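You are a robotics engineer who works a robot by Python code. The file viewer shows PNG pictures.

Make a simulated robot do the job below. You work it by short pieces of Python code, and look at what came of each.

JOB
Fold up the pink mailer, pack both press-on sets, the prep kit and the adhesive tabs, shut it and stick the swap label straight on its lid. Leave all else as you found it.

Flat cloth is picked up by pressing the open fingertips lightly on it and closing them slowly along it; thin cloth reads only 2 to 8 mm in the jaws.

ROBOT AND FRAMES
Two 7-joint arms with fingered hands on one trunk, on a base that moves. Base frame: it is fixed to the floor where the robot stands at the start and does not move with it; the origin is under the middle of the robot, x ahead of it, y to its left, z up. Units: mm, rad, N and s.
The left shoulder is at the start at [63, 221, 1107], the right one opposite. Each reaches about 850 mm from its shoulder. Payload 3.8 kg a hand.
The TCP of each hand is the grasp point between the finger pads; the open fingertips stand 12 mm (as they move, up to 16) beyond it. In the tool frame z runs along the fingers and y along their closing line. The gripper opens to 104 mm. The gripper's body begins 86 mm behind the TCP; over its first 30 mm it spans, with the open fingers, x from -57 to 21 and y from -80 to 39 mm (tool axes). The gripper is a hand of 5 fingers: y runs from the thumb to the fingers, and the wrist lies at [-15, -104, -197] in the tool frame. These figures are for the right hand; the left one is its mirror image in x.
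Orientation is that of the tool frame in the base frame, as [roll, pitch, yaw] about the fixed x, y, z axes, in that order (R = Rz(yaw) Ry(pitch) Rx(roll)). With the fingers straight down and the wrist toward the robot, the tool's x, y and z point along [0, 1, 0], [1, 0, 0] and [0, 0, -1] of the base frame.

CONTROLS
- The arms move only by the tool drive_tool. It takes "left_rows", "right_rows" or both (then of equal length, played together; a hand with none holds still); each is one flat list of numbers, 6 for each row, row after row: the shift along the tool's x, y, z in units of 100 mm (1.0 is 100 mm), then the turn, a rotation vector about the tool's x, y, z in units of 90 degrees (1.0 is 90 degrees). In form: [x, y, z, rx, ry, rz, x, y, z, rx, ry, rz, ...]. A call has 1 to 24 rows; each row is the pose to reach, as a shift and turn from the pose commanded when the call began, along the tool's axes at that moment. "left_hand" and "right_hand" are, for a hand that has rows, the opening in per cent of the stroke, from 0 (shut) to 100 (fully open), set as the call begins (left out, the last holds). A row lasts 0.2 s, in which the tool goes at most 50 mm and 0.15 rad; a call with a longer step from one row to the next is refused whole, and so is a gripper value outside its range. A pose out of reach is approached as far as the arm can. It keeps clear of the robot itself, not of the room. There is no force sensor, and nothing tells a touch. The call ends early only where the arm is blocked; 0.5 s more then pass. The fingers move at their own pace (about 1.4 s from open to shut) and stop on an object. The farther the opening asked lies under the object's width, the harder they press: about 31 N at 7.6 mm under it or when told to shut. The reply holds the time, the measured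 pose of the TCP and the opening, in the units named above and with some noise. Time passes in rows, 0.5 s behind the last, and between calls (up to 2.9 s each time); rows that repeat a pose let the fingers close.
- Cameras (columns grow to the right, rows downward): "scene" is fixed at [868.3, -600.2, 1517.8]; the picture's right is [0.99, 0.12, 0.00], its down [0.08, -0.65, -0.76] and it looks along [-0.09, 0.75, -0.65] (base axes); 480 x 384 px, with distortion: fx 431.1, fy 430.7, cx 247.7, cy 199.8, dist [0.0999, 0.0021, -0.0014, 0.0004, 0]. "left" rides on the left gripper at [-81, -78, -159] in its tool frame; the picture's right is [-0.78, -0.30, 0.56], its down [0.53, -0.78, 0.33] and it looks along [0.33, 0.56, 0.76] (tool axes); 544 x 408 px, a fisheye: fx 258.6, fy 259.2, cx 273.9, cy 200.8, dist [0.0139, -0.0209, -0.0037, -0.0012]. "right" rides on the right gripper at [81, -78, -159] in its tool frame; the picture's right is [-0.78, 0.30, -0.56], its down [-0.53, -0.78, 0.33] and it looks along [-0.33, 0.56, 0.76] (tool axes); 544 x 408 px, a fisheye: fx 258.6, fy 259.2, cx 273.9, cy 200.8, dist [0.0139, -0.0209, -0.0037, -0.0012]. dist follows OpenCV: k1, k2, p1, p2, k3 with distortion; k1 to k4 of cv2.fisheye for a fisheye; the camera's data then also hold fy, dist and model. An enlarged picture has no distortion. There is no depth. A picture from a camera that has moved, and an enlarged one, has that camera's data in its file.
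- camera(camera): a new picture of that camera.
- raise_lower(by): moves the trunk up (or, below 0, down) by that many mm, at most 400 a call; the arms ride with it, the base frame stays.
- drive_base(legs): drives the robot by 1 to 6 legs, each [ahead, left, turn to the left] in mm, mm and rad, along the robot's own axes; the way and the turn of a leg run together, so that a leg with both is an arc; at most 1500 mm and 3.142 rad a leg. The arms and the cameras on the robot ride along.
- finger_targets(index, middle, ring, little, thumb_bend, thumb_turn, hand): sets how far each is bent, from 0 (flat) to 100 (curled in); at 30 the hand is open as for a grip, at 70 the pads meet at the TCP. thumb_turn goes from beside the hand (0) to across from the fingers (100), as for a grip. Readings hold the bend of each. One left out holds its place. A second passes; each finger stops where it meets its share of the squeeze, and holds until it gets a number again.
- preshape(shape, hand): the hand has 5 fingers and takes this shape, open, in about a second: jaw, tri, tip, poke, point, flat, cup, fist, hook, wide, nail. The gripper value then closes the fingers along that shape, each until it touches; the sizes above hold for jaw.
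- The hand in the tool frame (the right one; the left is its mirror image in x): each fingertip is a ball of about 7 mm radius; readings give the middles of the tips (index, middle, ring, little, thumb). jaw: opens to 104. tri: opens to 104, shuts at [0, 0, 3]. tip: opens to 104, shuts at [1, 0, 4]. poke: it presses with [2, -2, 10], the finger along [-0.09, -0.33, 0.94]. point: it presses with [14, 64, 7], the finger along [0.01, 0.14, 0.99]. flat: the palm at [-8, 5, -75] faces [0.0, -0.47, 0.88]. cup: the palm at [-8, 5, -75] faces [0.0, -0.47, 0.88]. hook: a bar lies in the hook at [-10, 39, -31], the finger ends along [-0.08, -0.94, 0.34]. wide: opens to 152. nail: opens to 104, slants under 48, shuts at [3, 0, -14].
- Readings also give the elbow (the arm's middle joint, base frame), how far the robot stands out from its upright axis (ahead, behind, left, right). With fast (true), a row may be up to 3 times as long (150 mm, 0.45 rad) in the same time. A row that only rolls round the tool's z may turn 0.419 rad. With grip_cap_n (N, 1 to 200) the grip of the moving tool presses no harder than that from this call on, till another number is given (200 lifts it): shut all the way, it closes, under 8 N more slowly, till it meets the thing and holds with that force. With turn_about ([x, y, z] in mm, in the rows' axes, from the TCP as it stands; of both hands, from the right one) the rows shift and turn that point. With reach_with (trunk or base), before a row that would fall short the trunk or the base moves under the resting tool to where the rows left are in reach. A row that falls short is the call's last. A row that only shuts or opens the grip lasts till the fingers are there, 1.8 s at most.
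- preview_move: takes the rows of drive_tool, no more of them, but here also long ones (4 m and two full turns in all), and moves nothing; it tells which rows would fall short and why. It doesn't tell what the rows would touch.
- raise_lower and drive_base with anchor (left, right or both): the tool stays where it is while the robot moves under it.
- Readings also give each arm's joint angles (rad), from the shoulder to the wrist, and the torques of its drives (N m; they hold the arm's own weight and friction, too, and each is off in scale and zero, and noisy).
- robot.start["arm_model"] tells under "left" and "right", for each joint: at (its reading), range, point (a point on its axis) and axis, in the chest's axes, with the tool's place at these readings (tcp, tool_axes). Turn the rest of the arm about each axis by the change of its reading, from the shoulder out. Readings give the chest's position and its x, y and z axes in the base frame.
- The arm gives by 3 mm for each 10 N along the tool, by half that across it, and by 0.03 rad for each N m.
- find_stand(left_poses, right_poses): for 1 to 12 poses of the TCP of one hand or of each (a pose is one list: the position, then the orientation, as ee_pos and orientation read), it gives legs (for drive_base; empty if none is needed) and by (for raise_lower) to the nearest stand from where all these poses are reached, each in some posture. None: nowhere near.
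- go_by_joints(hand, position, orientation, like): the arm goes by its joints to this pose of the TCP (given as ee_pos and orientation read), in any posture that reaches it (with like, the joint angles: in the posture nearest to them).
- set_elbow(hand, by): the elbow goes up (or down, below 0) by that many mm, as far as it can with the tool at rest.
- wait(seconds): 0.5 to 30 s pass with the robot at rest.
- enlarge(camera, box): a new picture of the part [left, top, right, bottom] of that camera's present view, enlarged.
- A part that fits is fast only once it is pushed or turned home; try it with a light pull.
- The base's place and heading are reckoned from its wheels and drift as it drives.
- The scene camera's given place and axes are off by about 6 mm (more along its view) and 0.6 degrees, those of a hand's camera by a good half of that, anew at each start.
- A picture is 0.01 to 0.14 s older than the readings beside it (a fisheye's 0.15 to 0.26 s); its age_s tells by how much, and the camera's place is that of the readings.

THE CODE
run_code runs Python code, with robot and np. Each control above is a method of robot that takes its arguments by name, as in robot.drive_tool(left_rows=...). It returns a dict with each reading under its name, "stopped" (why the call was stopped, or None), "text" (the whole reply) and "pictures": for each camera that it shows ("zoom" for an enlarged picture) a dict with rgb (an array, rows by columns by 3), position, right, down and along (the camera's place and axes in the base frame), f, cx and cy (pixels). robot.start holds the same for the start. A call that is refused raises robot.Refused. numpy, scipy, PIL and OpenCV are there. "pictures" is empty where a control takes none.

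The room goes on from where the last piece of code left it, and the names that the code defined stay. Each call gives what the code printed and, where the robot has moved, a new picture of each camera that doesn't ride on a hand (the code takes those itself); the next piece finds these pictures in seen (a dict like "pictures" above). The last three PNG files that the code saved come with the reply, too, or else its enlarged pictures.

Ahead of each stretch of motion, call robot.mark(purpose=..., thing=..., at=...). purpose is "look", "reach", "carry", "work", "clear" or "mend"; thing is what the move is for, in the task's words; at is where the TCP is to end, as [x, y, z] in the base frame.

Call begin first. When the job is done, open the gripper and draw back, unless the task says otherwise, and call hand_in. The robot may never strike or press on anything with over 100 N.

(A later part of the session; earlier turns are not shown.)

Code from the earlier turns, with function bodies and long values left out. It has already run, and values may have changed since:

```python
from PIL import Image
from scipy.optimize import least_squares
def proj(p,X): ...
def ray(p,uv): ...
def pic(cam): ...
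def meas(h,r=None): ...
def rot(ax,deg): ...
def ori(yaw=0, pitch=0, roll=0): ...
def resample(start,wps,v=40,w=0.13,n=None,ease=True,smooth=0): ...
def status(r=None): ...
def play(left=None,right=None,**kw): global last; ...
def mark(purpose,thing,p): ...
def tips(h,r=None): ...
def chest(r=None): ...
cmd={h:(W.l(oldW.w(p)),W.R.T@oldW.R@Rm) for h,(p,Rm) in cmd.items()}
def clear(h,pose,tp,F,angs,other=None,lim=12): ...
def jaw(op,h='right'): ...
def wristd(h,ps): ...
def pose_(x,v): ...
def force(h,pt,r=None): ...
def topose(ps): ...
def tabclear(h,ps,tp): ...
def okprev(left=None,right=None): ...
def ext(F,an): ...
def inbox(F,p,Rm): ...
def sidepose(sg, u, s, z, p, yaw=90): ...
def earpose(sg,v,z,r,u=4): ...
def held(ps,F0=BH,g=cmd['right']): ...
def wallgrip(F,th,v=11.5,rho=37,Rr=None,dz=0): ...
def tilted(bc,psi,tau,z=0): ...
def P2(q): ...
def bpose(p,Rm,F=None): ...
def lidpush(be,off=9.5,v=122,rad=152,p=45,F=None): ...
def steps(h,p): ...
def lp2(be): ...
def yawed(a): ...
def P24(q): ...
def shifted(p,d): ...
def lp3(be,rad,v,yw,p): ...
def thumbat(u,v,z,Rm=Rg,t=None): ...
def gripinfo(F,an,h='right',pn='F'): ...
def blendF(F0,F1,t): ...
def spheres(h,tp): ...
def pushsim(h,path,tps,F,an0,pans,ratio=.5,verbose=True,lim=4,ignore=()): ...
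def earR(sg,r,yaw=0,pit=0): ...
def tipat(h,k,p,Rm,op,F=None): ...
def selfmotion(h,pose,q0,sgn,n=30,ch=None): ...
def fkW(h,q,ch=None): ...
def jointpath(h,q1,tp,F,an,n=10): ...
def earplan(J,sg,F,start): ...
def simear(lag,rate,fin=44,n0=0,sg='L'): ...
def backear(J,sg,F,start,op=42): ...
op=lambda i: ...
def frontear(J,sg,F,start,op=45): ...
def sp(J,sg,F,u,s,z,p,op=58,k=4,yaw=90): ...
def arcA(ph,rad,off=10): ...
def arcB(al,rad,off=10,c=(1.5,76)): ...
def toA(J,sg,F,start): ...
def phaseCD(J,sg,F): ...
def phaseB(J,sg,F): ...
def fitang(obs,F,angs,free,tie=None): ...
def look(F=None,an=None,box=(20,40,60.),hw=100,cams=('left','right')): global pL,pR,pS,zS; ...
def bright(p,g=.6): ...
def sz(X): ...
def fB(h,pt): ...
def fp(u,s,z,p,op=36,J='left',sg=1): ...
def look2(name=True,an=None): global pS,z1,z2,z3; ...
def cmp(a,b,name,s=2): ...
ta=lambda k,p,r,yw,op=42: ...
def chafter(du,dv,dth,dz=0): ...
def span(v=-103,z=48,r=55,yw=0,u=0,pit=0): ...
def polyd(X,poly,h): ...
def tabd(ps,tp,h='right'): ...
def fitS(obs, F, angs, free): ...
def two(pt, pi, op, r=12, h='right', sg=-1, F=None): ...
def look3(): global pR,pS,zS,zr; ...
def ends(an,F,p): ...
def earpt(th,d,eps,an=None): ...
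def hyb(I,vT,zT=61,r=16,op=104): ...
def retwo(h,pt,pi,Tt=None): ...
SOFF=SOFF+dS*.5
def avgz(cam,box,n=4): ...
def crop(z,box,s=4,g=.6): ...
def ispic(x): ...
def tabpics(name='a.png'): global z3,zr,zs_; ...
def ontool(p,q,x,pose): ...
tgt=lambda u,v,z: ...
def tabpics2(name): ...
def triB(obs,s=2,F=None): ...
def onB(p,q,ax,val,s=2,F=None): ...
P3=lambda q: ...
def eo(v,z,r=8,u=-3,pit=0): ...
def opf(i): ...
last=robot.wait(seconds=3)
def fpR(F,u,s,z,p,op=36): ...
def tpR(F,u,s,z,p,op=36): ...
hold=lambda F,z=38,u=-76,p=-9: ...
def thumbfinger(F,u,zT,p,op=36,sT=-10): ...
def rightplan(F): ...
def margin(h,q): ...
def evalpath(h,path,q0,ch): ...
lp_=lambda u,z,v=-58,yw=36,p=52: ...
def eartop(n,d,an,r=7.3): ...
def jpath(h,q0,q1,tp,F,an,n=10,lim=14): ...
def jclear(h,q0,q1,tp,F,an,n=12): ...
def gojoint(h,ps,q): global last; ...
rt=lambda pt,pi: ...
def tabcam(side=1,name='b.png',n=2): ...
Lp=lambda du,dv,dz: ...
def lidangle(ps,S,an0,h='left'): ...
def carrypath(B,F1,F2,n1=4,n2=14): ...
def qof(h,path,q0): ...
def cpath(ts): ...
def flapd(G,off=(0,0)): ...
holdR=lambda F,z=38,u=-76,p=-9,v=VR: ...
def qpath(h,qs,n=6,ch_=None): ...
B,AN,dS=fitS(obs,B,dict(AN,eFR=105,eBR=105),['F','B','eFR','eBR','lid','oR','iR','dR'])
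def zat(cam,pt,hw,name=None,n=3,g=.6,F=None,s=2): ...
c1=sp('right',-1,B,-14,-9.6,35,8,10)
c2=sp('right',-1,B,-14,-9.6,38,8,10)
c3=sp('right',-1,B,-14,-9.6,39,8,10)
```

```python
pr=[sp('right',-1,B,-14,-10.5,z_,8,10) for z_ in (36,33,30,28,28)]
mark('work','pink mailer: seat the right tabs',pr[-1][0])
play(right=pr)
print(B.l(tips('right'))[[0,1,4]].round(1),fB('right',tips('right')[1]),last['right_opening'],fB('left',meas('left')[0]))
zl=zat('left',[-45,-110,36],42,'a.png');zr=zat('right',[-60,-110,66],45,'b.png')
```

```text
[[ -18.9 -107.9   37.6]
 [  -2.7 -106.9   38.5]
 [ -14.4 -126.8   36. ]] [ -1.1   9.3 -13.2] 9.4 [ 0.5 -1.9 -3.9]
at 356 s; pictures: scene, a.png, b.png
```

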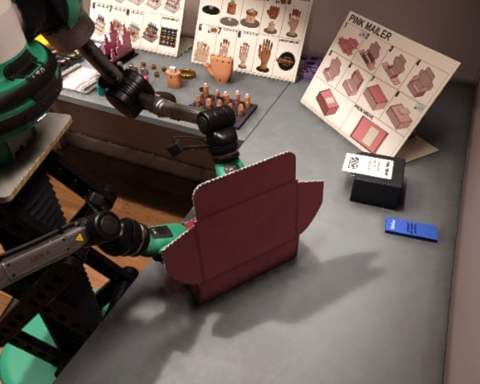

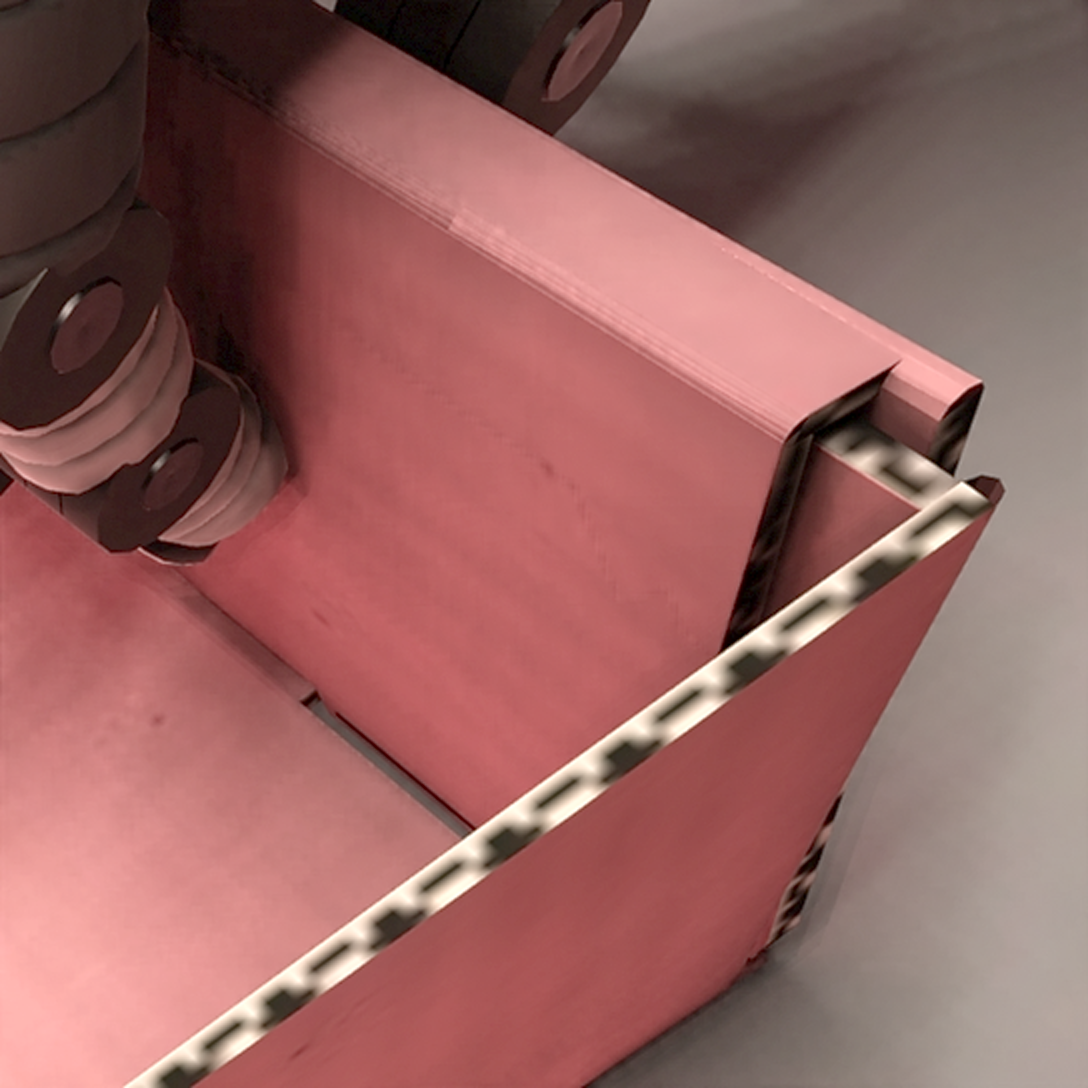

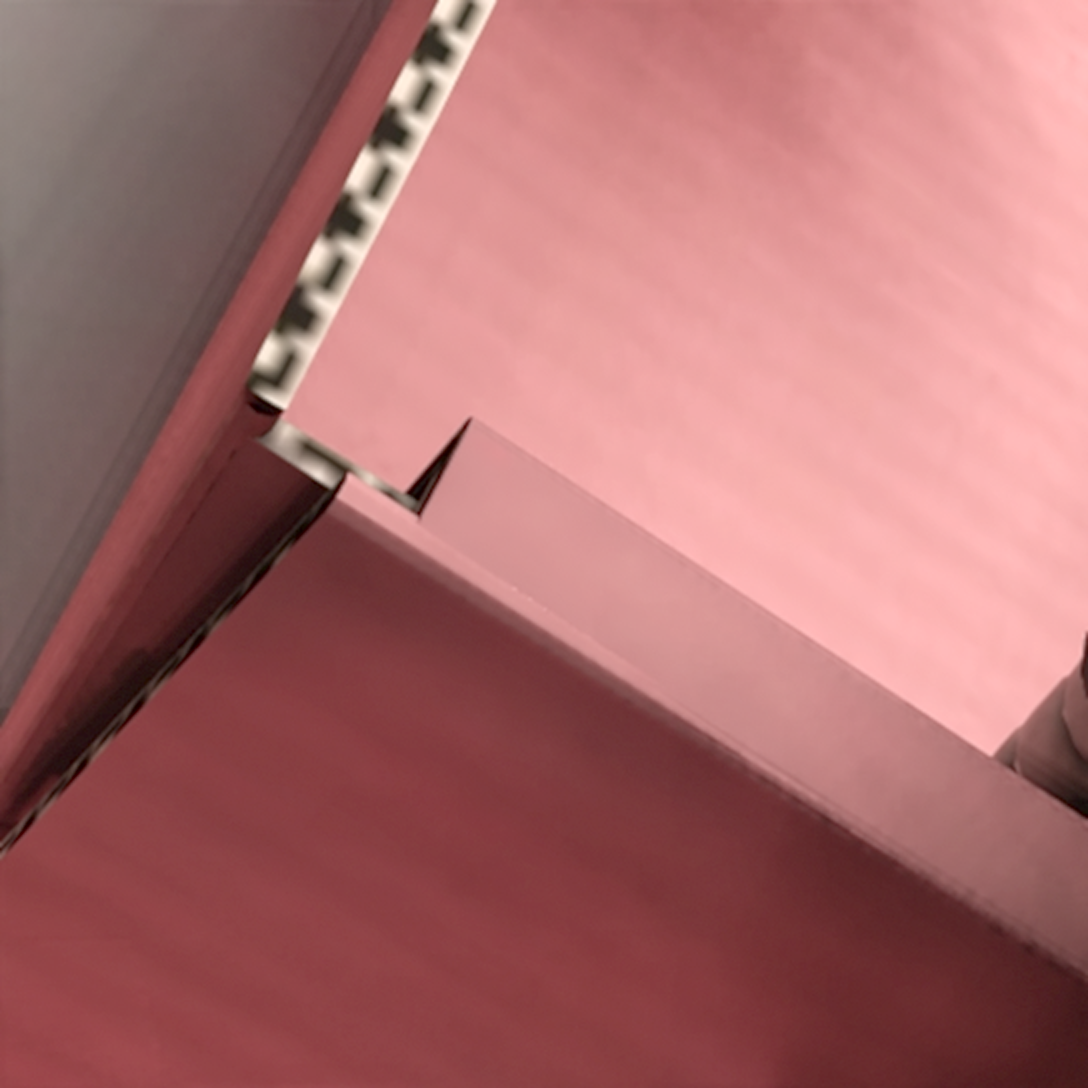

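```python
def rock(ps,piv,ax,deg,d=(0,0,0)):
    Rw=B.R@rot(ax,deg)@B.R.T;c=B.w(np.array(piv,float));return (c+Rw@(ps[0]-c)+B.R@np.array(d,float),Rw@ps[1])
p0=cmd['right']
pr=[rock(p0,[-12,-117,37],'x',-a_,(0,-1.5*a_/15,0)) for a_ in (3,7,11,15,15)]
for ps in pr: print(B.l(np.array(last['right_fingertips'])@ps[1].T+ps[0])[[0,1,4]].round(1).tolist(),clear('right',ps,last['right_fingertips'],B,dict(AN,sR=80,iR=100,eFR=90,eBR=90),('left',meas('left'),last['left_fingertips']),0))
if okprev(right=pr):
    mark('work','pink mailer: seat the right tabs',pr[-1][0])
    play(right=pr)
    print(B.l(tips('right'))[[0,1,4]].round(1),fB('right',tips('right')[1]),last['right_opening'],fB('left',meas('left')[0]))
    zl=zat('left',[-45,-110,36],42,'a.png');zr=zat('right',[-60,-110,66],45,'b.png')
```

```text
[[-19.1, -107.7, 31.5], [-2.9, -106.6, 32.4], [-14.6, -126.6, 31.0]] iR/index:-5 iR/middle:-4 iR/ring:-4 iR/little:-3 oR/thumb:-2
[[-19.1, -108.5, 30.8], [-2.9, -107.4, 31.6], [-14.6, -127.4, 31.7]] iR/index:-6 iR/middle:-5 iR/ring:-5 iR/little:-2 oR/thumb:-1 eFR/index:0
[[-19.1, -109.3, 30.2], [-2.9, -108.2, 30.9], [-14.6, -128.1, 32.4]] iR/index:-7 iR/middle:-5 iR/ring:-5 iR/little:-2 eFR/index:-1 eBR/ring:0 oR/thumb:0
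[[-19.1, -110.2, 29.6], [-2.9, -109.0, 30.2], [-14.6, -128.8, 33.1]] iR/index:-7 iR/middle:-6 iR/ring:-6 eFR/index:-2 iR/little:-2 eBR/ring:-1
[[-19.1, -110.2, 29.6], [-2.9, -109.0, 30.2], [-14.6, -128.8, 33.1]] iR/index:-7 iR/middle:-6 iR/ring:-6 eFR/index:-2 iR/little:-2 eBR/ring:-1
[[ -18.9 -108.6   35. ]
 [  -1.9 -106.9   35.2]
 [ -12.1 -127.6   37.1]] [  1.2   4.1 -12.4] 10.0 [ 0.9 -0.8 -4.2]
at 358 s; pictures: scene, a.png, b.png
```

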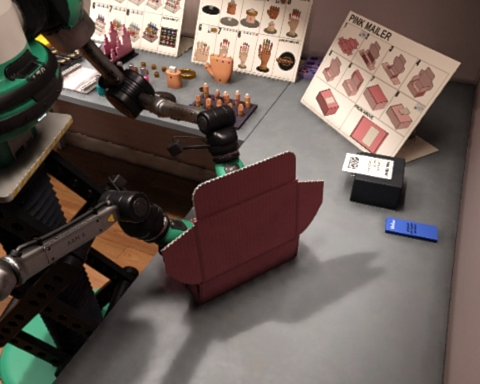

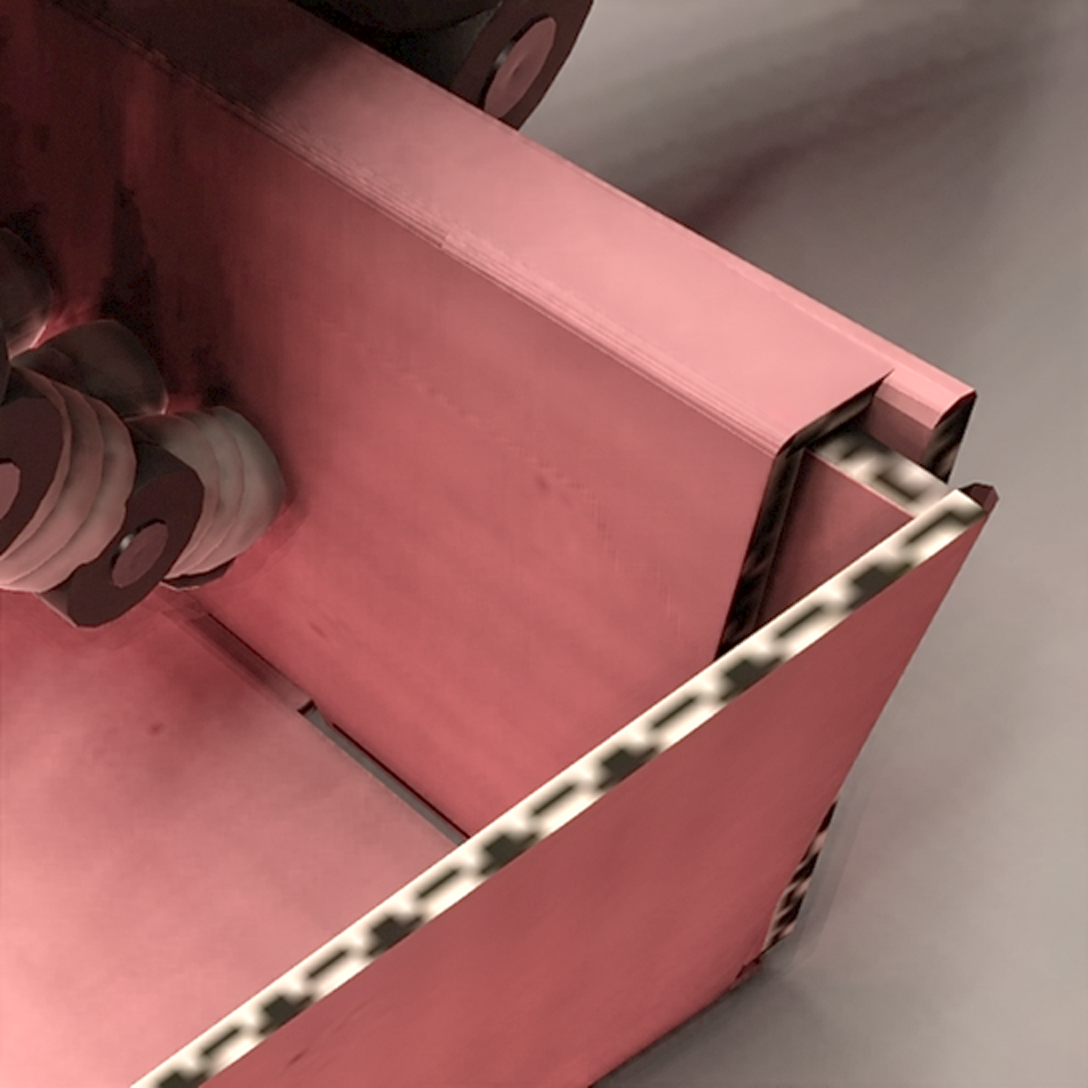

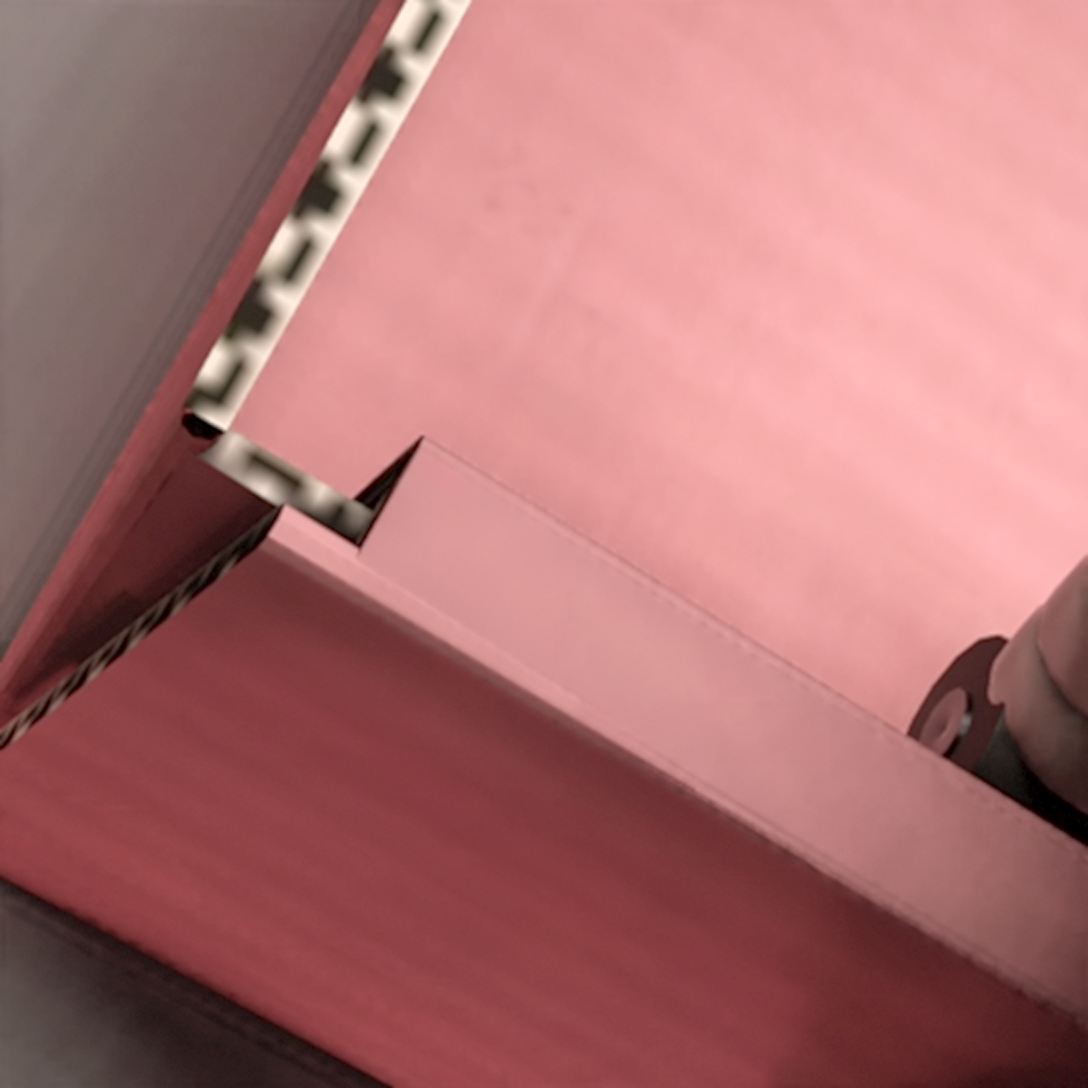

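```python
zl=zat('left',[-28,-112,2],16,'a.png',n=6,g=.7)
for q in []: pass
zs=zat('scene',[70,-116,20],22,'c.png',n=4,g=.5)
print(zl['f'],np.linalg.norm(zl['position']-B.w(np.array([-28,-112,2.]))),B.l(zl['position']).round())
```

```text
2029.4 239.40315396042055 [-136.  -41.  203.]
at 358 s; pictures: a.png, c.png
```

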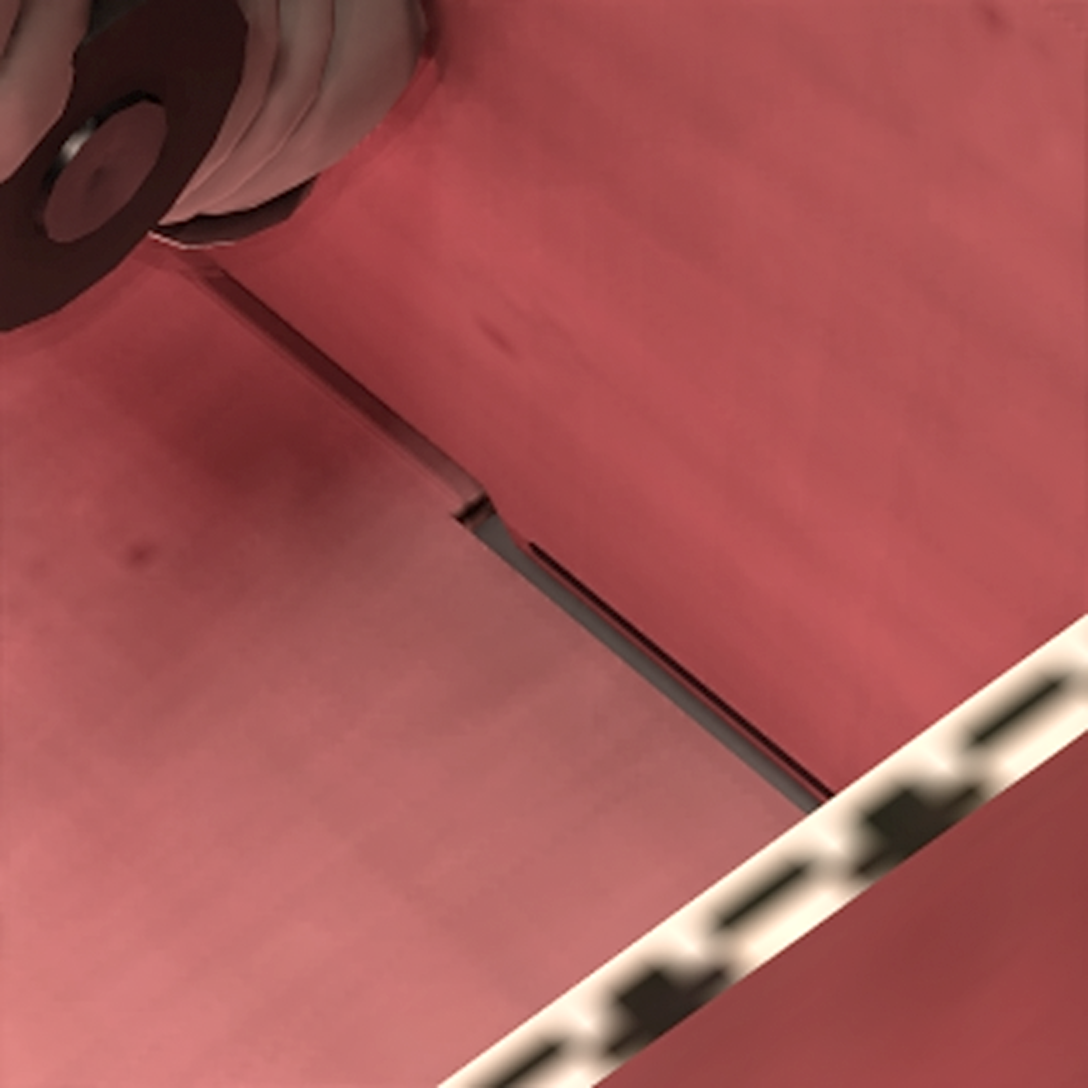

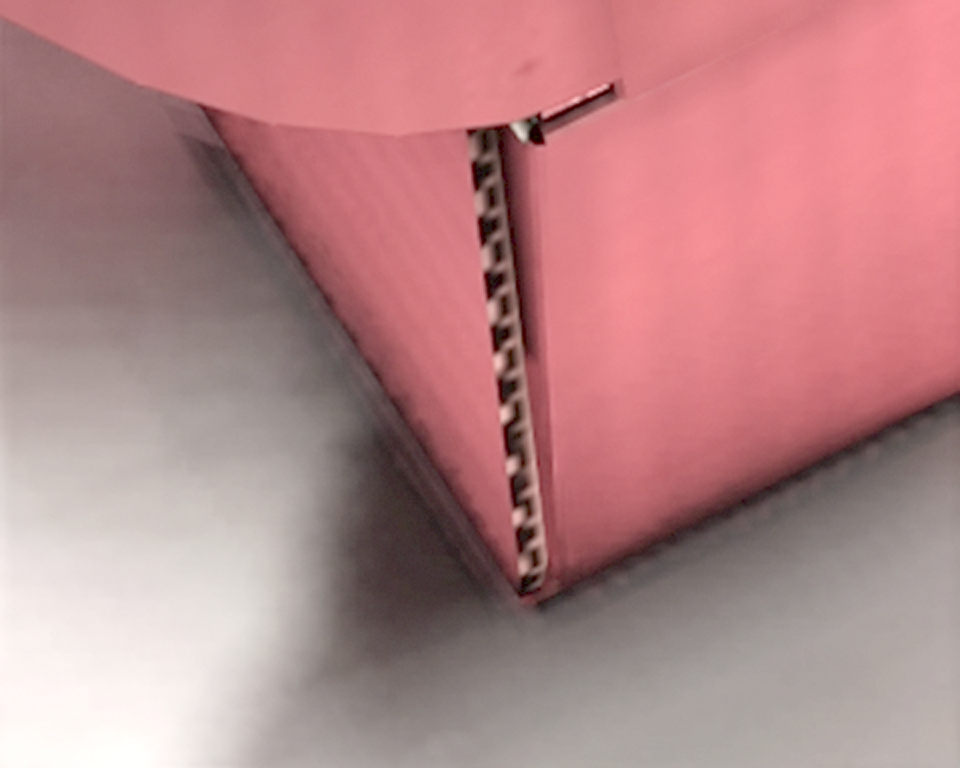

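```python
AN.update(oR=90.5,sR=76,iR=105,eFR=90,eBR=90)
pL=pic('left');pR=pic('right')
zl=zat('left',[-45,-110,36],42,None);zr=zat('right',[-60,-110,66],45,None)
print('strip inner corner',triB([(zl,(788,440)),(zr,(422,437))]),'wall corner',triB([(zl,(975,392)),(zr,(278,520))]),'F corner',triB([(zl,(985,490)),(zr,(195,425))]))
OPL=42
tgl=lambda u,v,z,p=35,y=0: tipat('left',0,[u,v,z],ori(y,p,0),OPL)
ch=chest();qL=np.array(last['left_joint angles'])
for y in (0,-15,-25):
    mv=resample(cmd['left'],[hold(B,62,-77,-7),hold(B,92,-78,4),bpose([-72,-20,112],ori(y/2,20)),tgl(-60,-90,106,35,y),tgl(-58,-112,93,35,y)],v=38,w=.13,smooth=1)
    pp=[tgl(-58,-113,z_,35,y) for z_ in (85,76,70)]
    m,w,Q=evalpath('left',mv+pp,qL,ch);print(y,len(mv),round(m,2),round(w,1),Q[-1].round(2),okprev(left=mv+pp))
    print([clear('left',ps,jaw(OPL,'left'),B,AN,('right',meas('right'),last['right_fingertips']),8) for ps in mv+pp[:1]])
```

```text
strip inner corner (array([ -70.6, -113.7,   76. ]), array([0.8, 0.8])) wall corner (array([ -74.8, -121.3,   75.2]), array([0.5, 0.5])) F corner (array([ -79.8, -118.6,   73.4]), array([0.8, 0.8]))
0 8 0.2 0.0 [-0.46  0.06 -0.4   2.13 -2.33  0.66  2.11] True
['', '', '', '', 'OTHER index/index:35', 'OTHER index/index:15', 'OTHER index/middle:15', 'OTHER palm/middle:16', 'sR/index:0 iR/index:1 oR/index:4 eFR/index:6 OTHER index/ring:17']
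-15 9 0.2 0.0 [-0.25  0.19 -0.39  2.03 -2.05  0.85  2.01] True
['', '', '', '', '', 'OTHER index/index:25', 'OTHER index/index:14', 'OTHER index/middle:11', 'OTHER index/ring:8', 'sR/index:0 iR/index:1 oR/index:4 eFR/index:6 OTHER index/ring:8']
-25 10 0.2 0.0 [-0.12  0.21 -0.38  1.93 -1.9   1.01  1.93] True
['', '', '', '', '', 'OTHER index/index:34', 'OTHER index/index:19', 'OTHER index/middle:14', 'OTHER index/middle:8', 'OTHER index/ring:3', 'sR/index:0 iR/index:1 OTHER index/ring:3 oR/index:4 eFR/index:6 iR/middle:8 sR/middle:8']
at 358 s; pictures: scene, 1181_zoom.png, 1182_zoom.png, 1183_zoom.png
```

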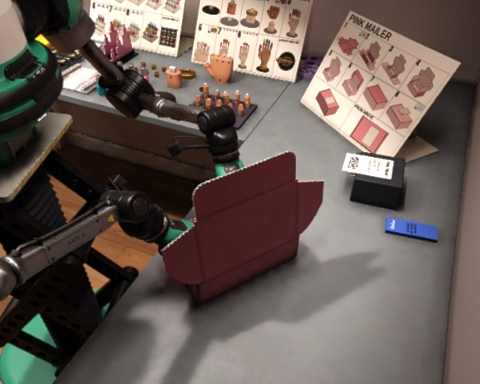

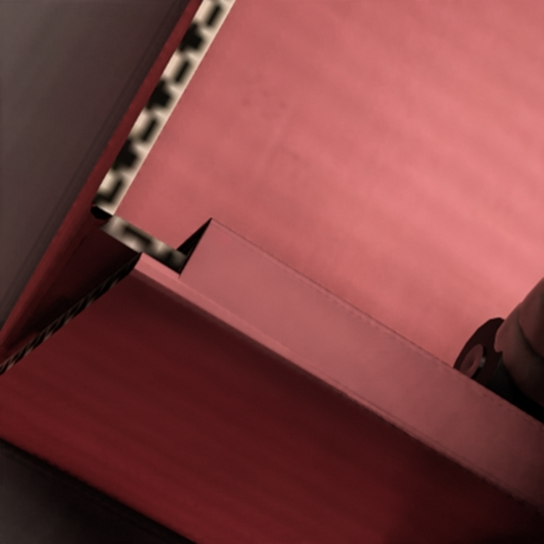

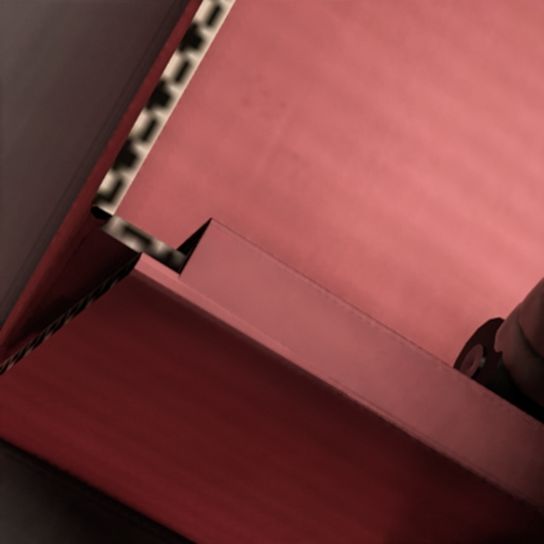

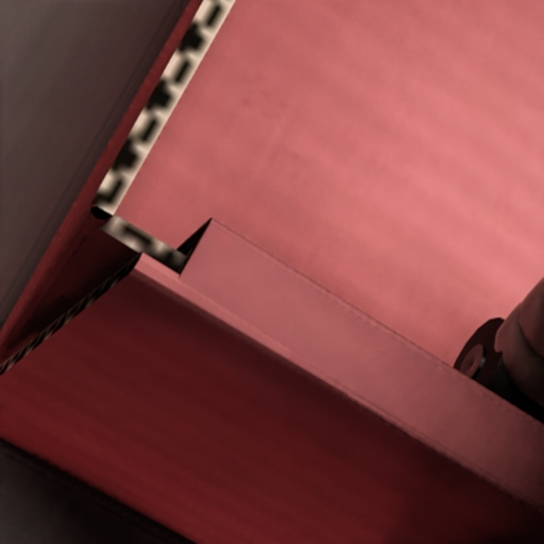

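```python
c0=(cmd['left'][0]+[0,0,4],cmd['left'][1])
mv=[c0]+resample(c0,[hold(B,62,-79,-7),hold(B,92,-79,4),bpose([-72,-20,112],ori(0,20)),tgl(-60,-90,106),tgl(-58,-114.5,92)],v=38,w=.13,smooth=1)
if okprev(left=mv):
    mark('reach','pink mailer: right wall strip',mv[-1][0])
    play(left=mv,left_hand=OPL/1.52,grip_cap_n=200)
    print(B.l(tips('left'))[[0,1,4]].round(1),fB('left',tips('left')[0]),B.l(tips('right'))[[0,1,4]].round(1),last['right_opening'])
    zl=zat('left',[-58,-114,76],45,'a.png');zr=zat('right',[-60,-110,76],45,'b.png')
```

```text
[[ -63.5 -115.9   93.9]
 [ -62.6  -98.    93.9]
 [-108.9 -108.4   60.7]] [5.4 0.7 0.3] [[ -20.9 -107.2   33.1]
 [  -3.2 -106.3   33.6]
 [ -14.  -126.6   36.5]] 8.7
at 360 s; pictures: scene, a.png, b.png
```

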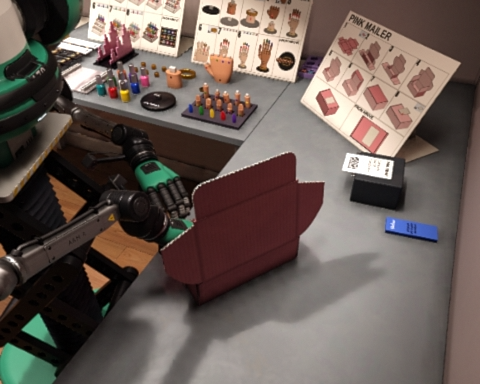

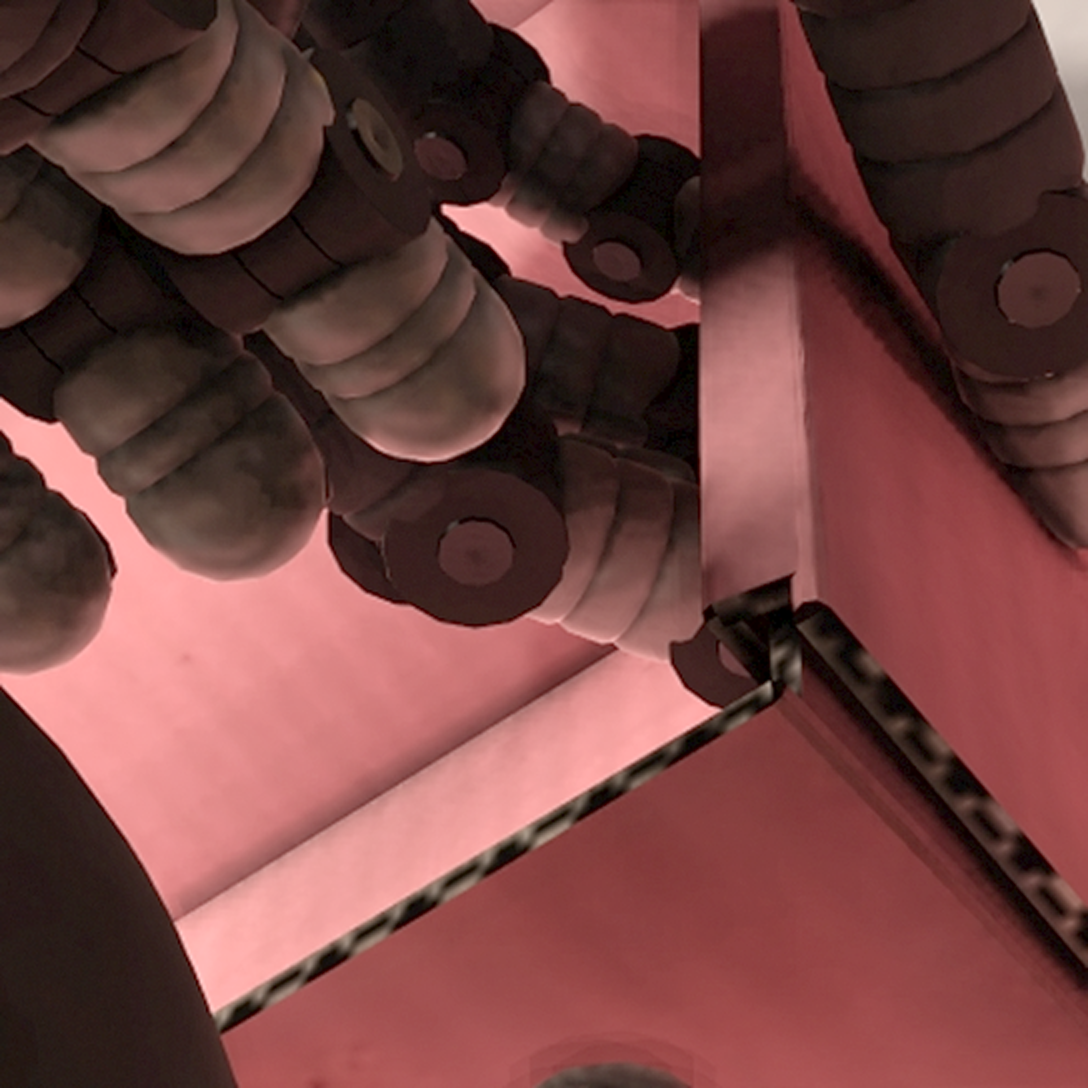

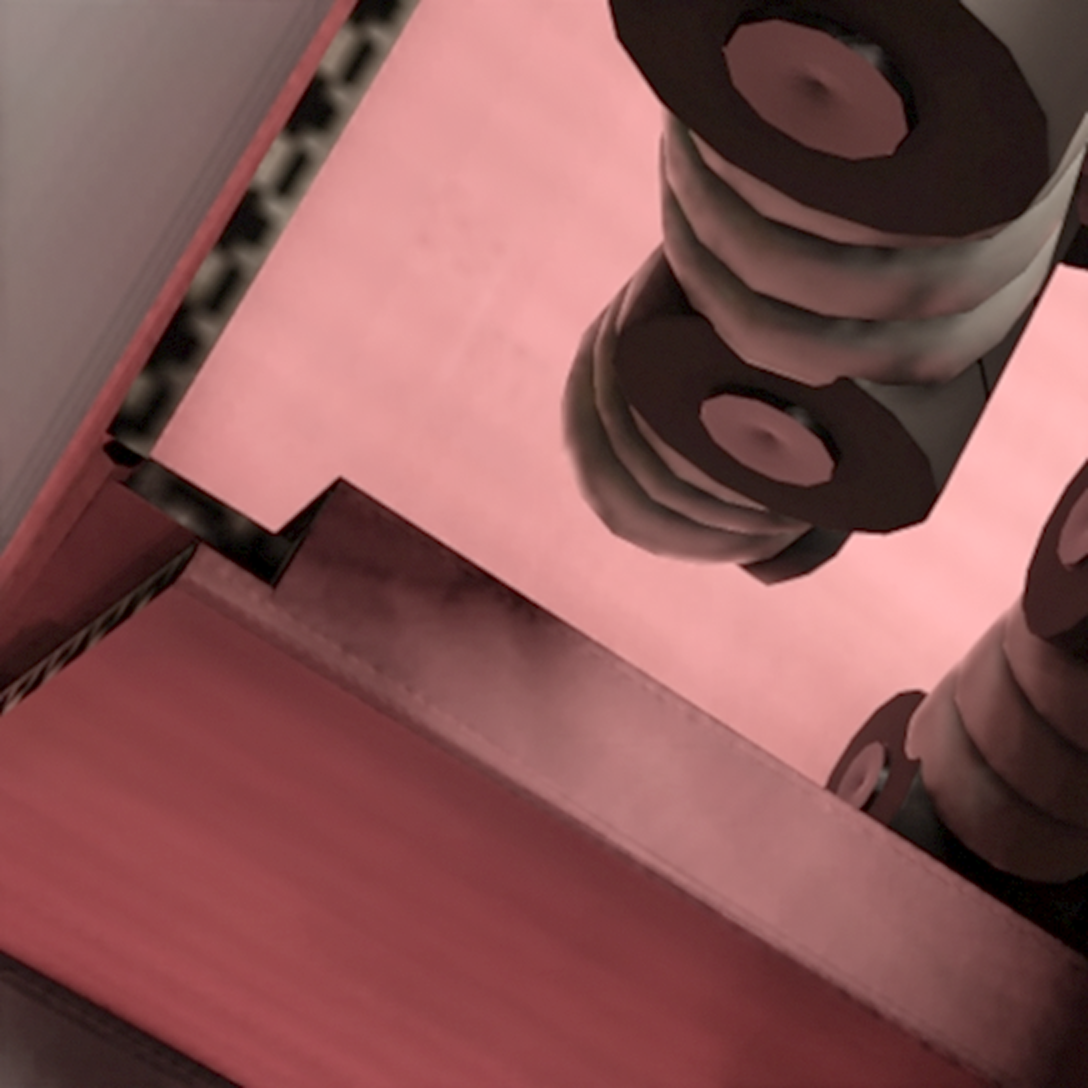

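```python
print('tip',triB([(zl,(438,373)),(zr,(668,455))]),'strip inner',triB([(zl,(703,607)),(zr,(341,479))]),'outer',triB([(zl,(818,600)),(zr,(190,565))]))
for z in (zl,zr): print((proj(z,tips('left')[[0]])[0]+.5)*2)
status()
```

```text
tip (array([ -62.6, -115.3,   93. ]), array([3., 3.])) strip inner (array([ -70.9, -118.9,   73. ]), array([6.2, 6.2])) outer (array([ -74.8, -126.4,   71.1]), array([6.5, 6.5]))
[392.71010476 377.06558216]
[627.28056369 511.87010395]
left pos [-1.222e+02 -1.000e-01  8.050e+01] err [-3.8  2.6  1.1] roterr [-0.4 -1.4 -0. ] open 40.8 q [-0.37  0.3  -0.52  2.2  -2.45  0.51  2.44]
right pos [-68.4 -50.   36.7] err [1.9 3.3 3.8] roterr [ 0.3 -0.4  0.3] open 8.7 q [ 0.86  1.09 -1.41  2.2   0.66 -0.91  0.64]
t 359.8 stopped None
at 360 s; pictures: none, as the robot has not moved
```

```python
def rayW(p,q,s=2): d=ray(p,(np.array(q,float)+.5)/s-.5);return p['position'],d/np.linalg.norm(d)
def perp(X,r): v=X-r[0];return v-(v@r[1])*r[1]
Xs=onB(zr,(341,479),2,76);Xo=onB(zr,(190,565),2,74.5);Xf=onB(zr,(118,452),2,73);print(Xs,Xo,Xf)
tL=tips('left')[0]
for tl_ in (tL,tL-perp(tL,rayW(zl,(438,373)))):
    f=lambda d:np.r_[perp(B.w(Xs)-d,rayW(zl,(703,607))),perp(B.w(Xo)-d,rayW(zl,(818,600))),perp(tl_+d,rayW(zr,(668,455)))]
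    so=least_squares(f,np.zeros(3));print((B.R.T@so.x).round(1),'tip',B.l(tl_+so.x).round(1),np.abs(so.fun).max().round(1))
```

```text
[ -71.8 -113.5   76. ] [ -75.7 -120.9   74.5] [ -81.1 -117.4   73. ]
[0.1 9.  3.3] tip [ -63.4 -106.9   97.2] 4.6
[-0.1  9.9  3.9] tip [ -63.2 -108.5   96. ] 3.2
at 360 s; pictures: none, as the robot has not moved
```

```python
print(B.l(zl['position']).round(),B.l(zr['position']).round())
p_=tgl(-54.5,-117,83.5)
mark('reach','pink mailer: right wall strip',p_[0])
play(left=[tgl(-55.5,-116.5,87),p_])
print(B.l(tips('left'))[[0,1,4]].round(1),fB('left',tips('left')[0]))
zl=zat('left',[-58,-114,76],40,'a.png');zr=zat('right',[-60,-110,76],45,'b.png')
```

```text
[-240. -191.  161.] [ -96. -178.  207.]
[[ -57.2 -118.8   84.4]
 [ -56.3 -100.9   84.4]
 [-102.7 -111.4   51.3]] [6.5 0.7 0.2]
at 361 s; pictures: scene, a.png, b.png
```

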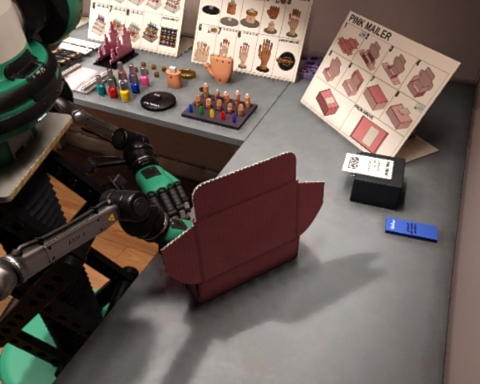

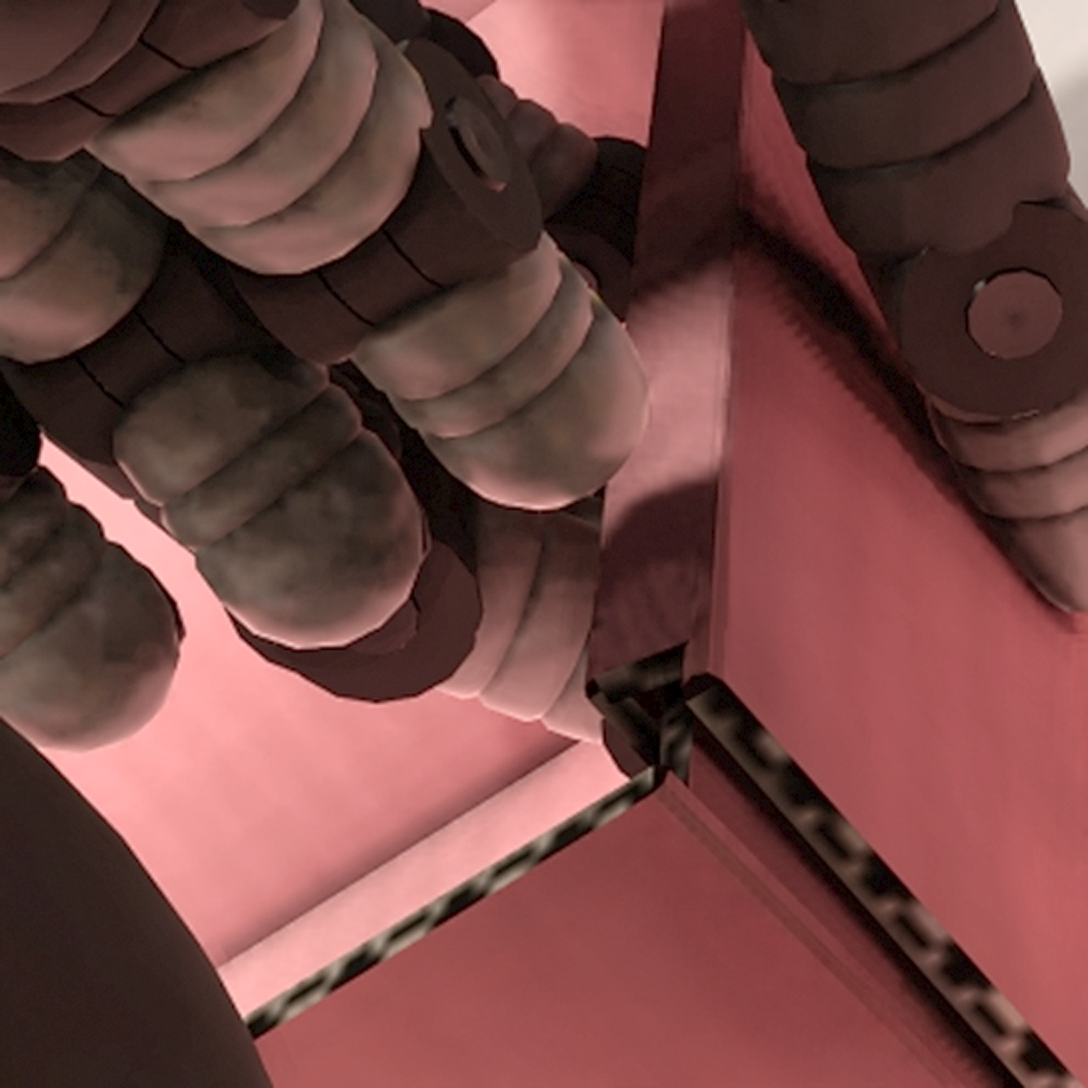

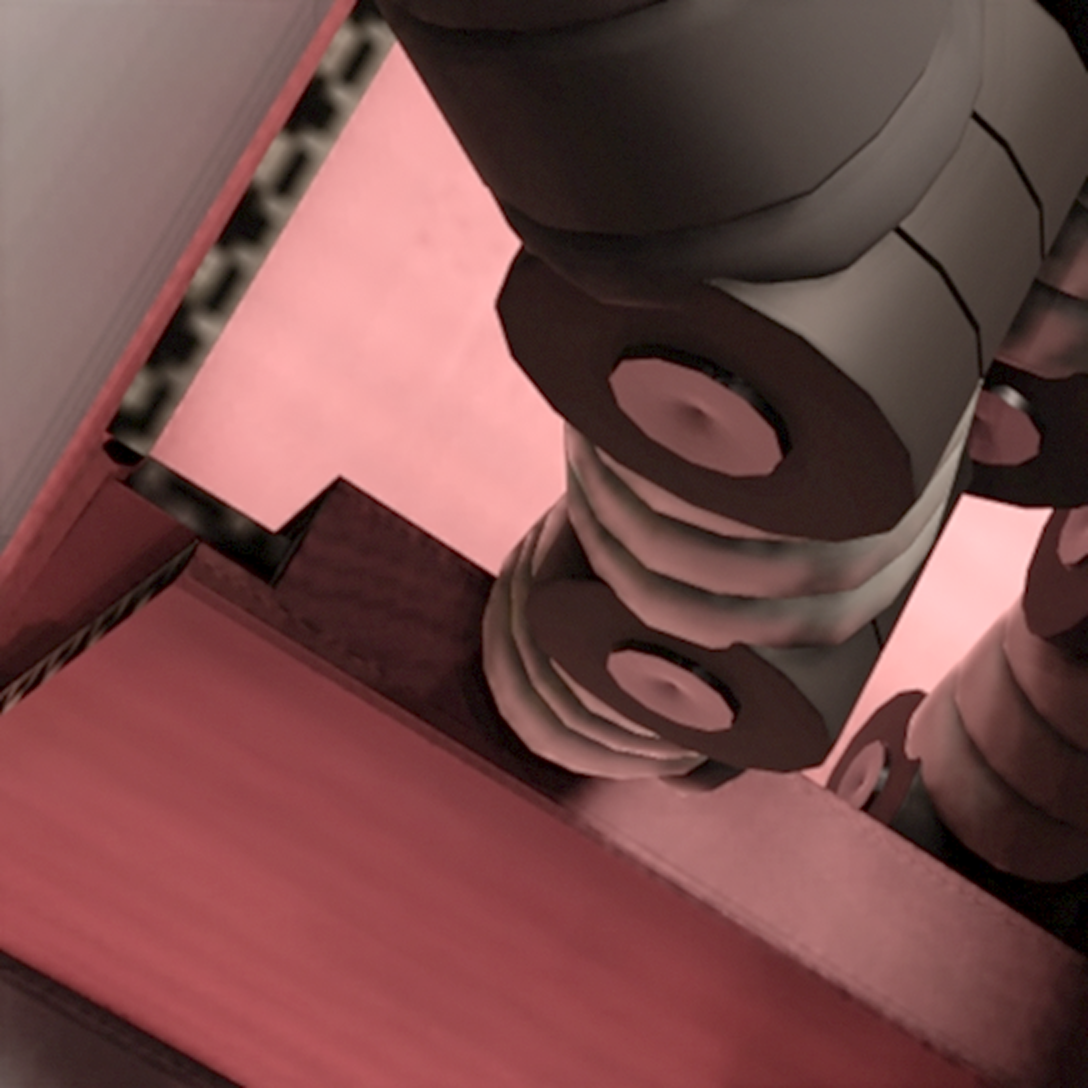

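```python
pp=[tgl(-54.5,-115.5,79),tgl(-54,-115.5,73),tgl(-53.5,-115.5,68),tgl(-53.5,-115.5,67)]
r0=rock(cmd['right'],[-12,-117,37],'x',4,(0,0,4))
mark('work','pink mailer: press the right wall strip down to seat the tabs',pp[-1][0])
play(left=pp,right=resample(cmd['right'],[r0],n=4,ease=False))
print(B.l(tips('left'))[[0,4]].round(1),fB('left',tips('left')[0]))
play(left=[tgl(-53,-115.5,65),tgl(-53,-115.5,64),tgl(-53,-115.5,64)],right=[r0]*3,right_hand=24/1.04,grip_cap_n=200)
print(B.l(tips('left'))[[0,4]].round(1),fB('left',tips('left')[0]),B.l(tips('right'))[[0,1,4]].round(1),last['right_opening'])
zl=zat('left',[-58,-114,76],40,'a.png');zr=zat('right',[-60,-110,76],45,'b.png')
```

```text
[[ -55.6 -116.3   78.9]
 [-102.4 -109.9   42.6]] [  7.7   0.8 -11.1]
[[ -55.2 -115.8   78.6]
 [-101.7 -109.7   42.6]] [  2.8  -1.2 -14.4] [[ -18.9  -98.9   32.6]
 [  -2.5  -99.5   31.6]
 [ -13.2 -138.4   34.7]] 21.4
at 363 s; pictures: scene, a.png, b.png
```

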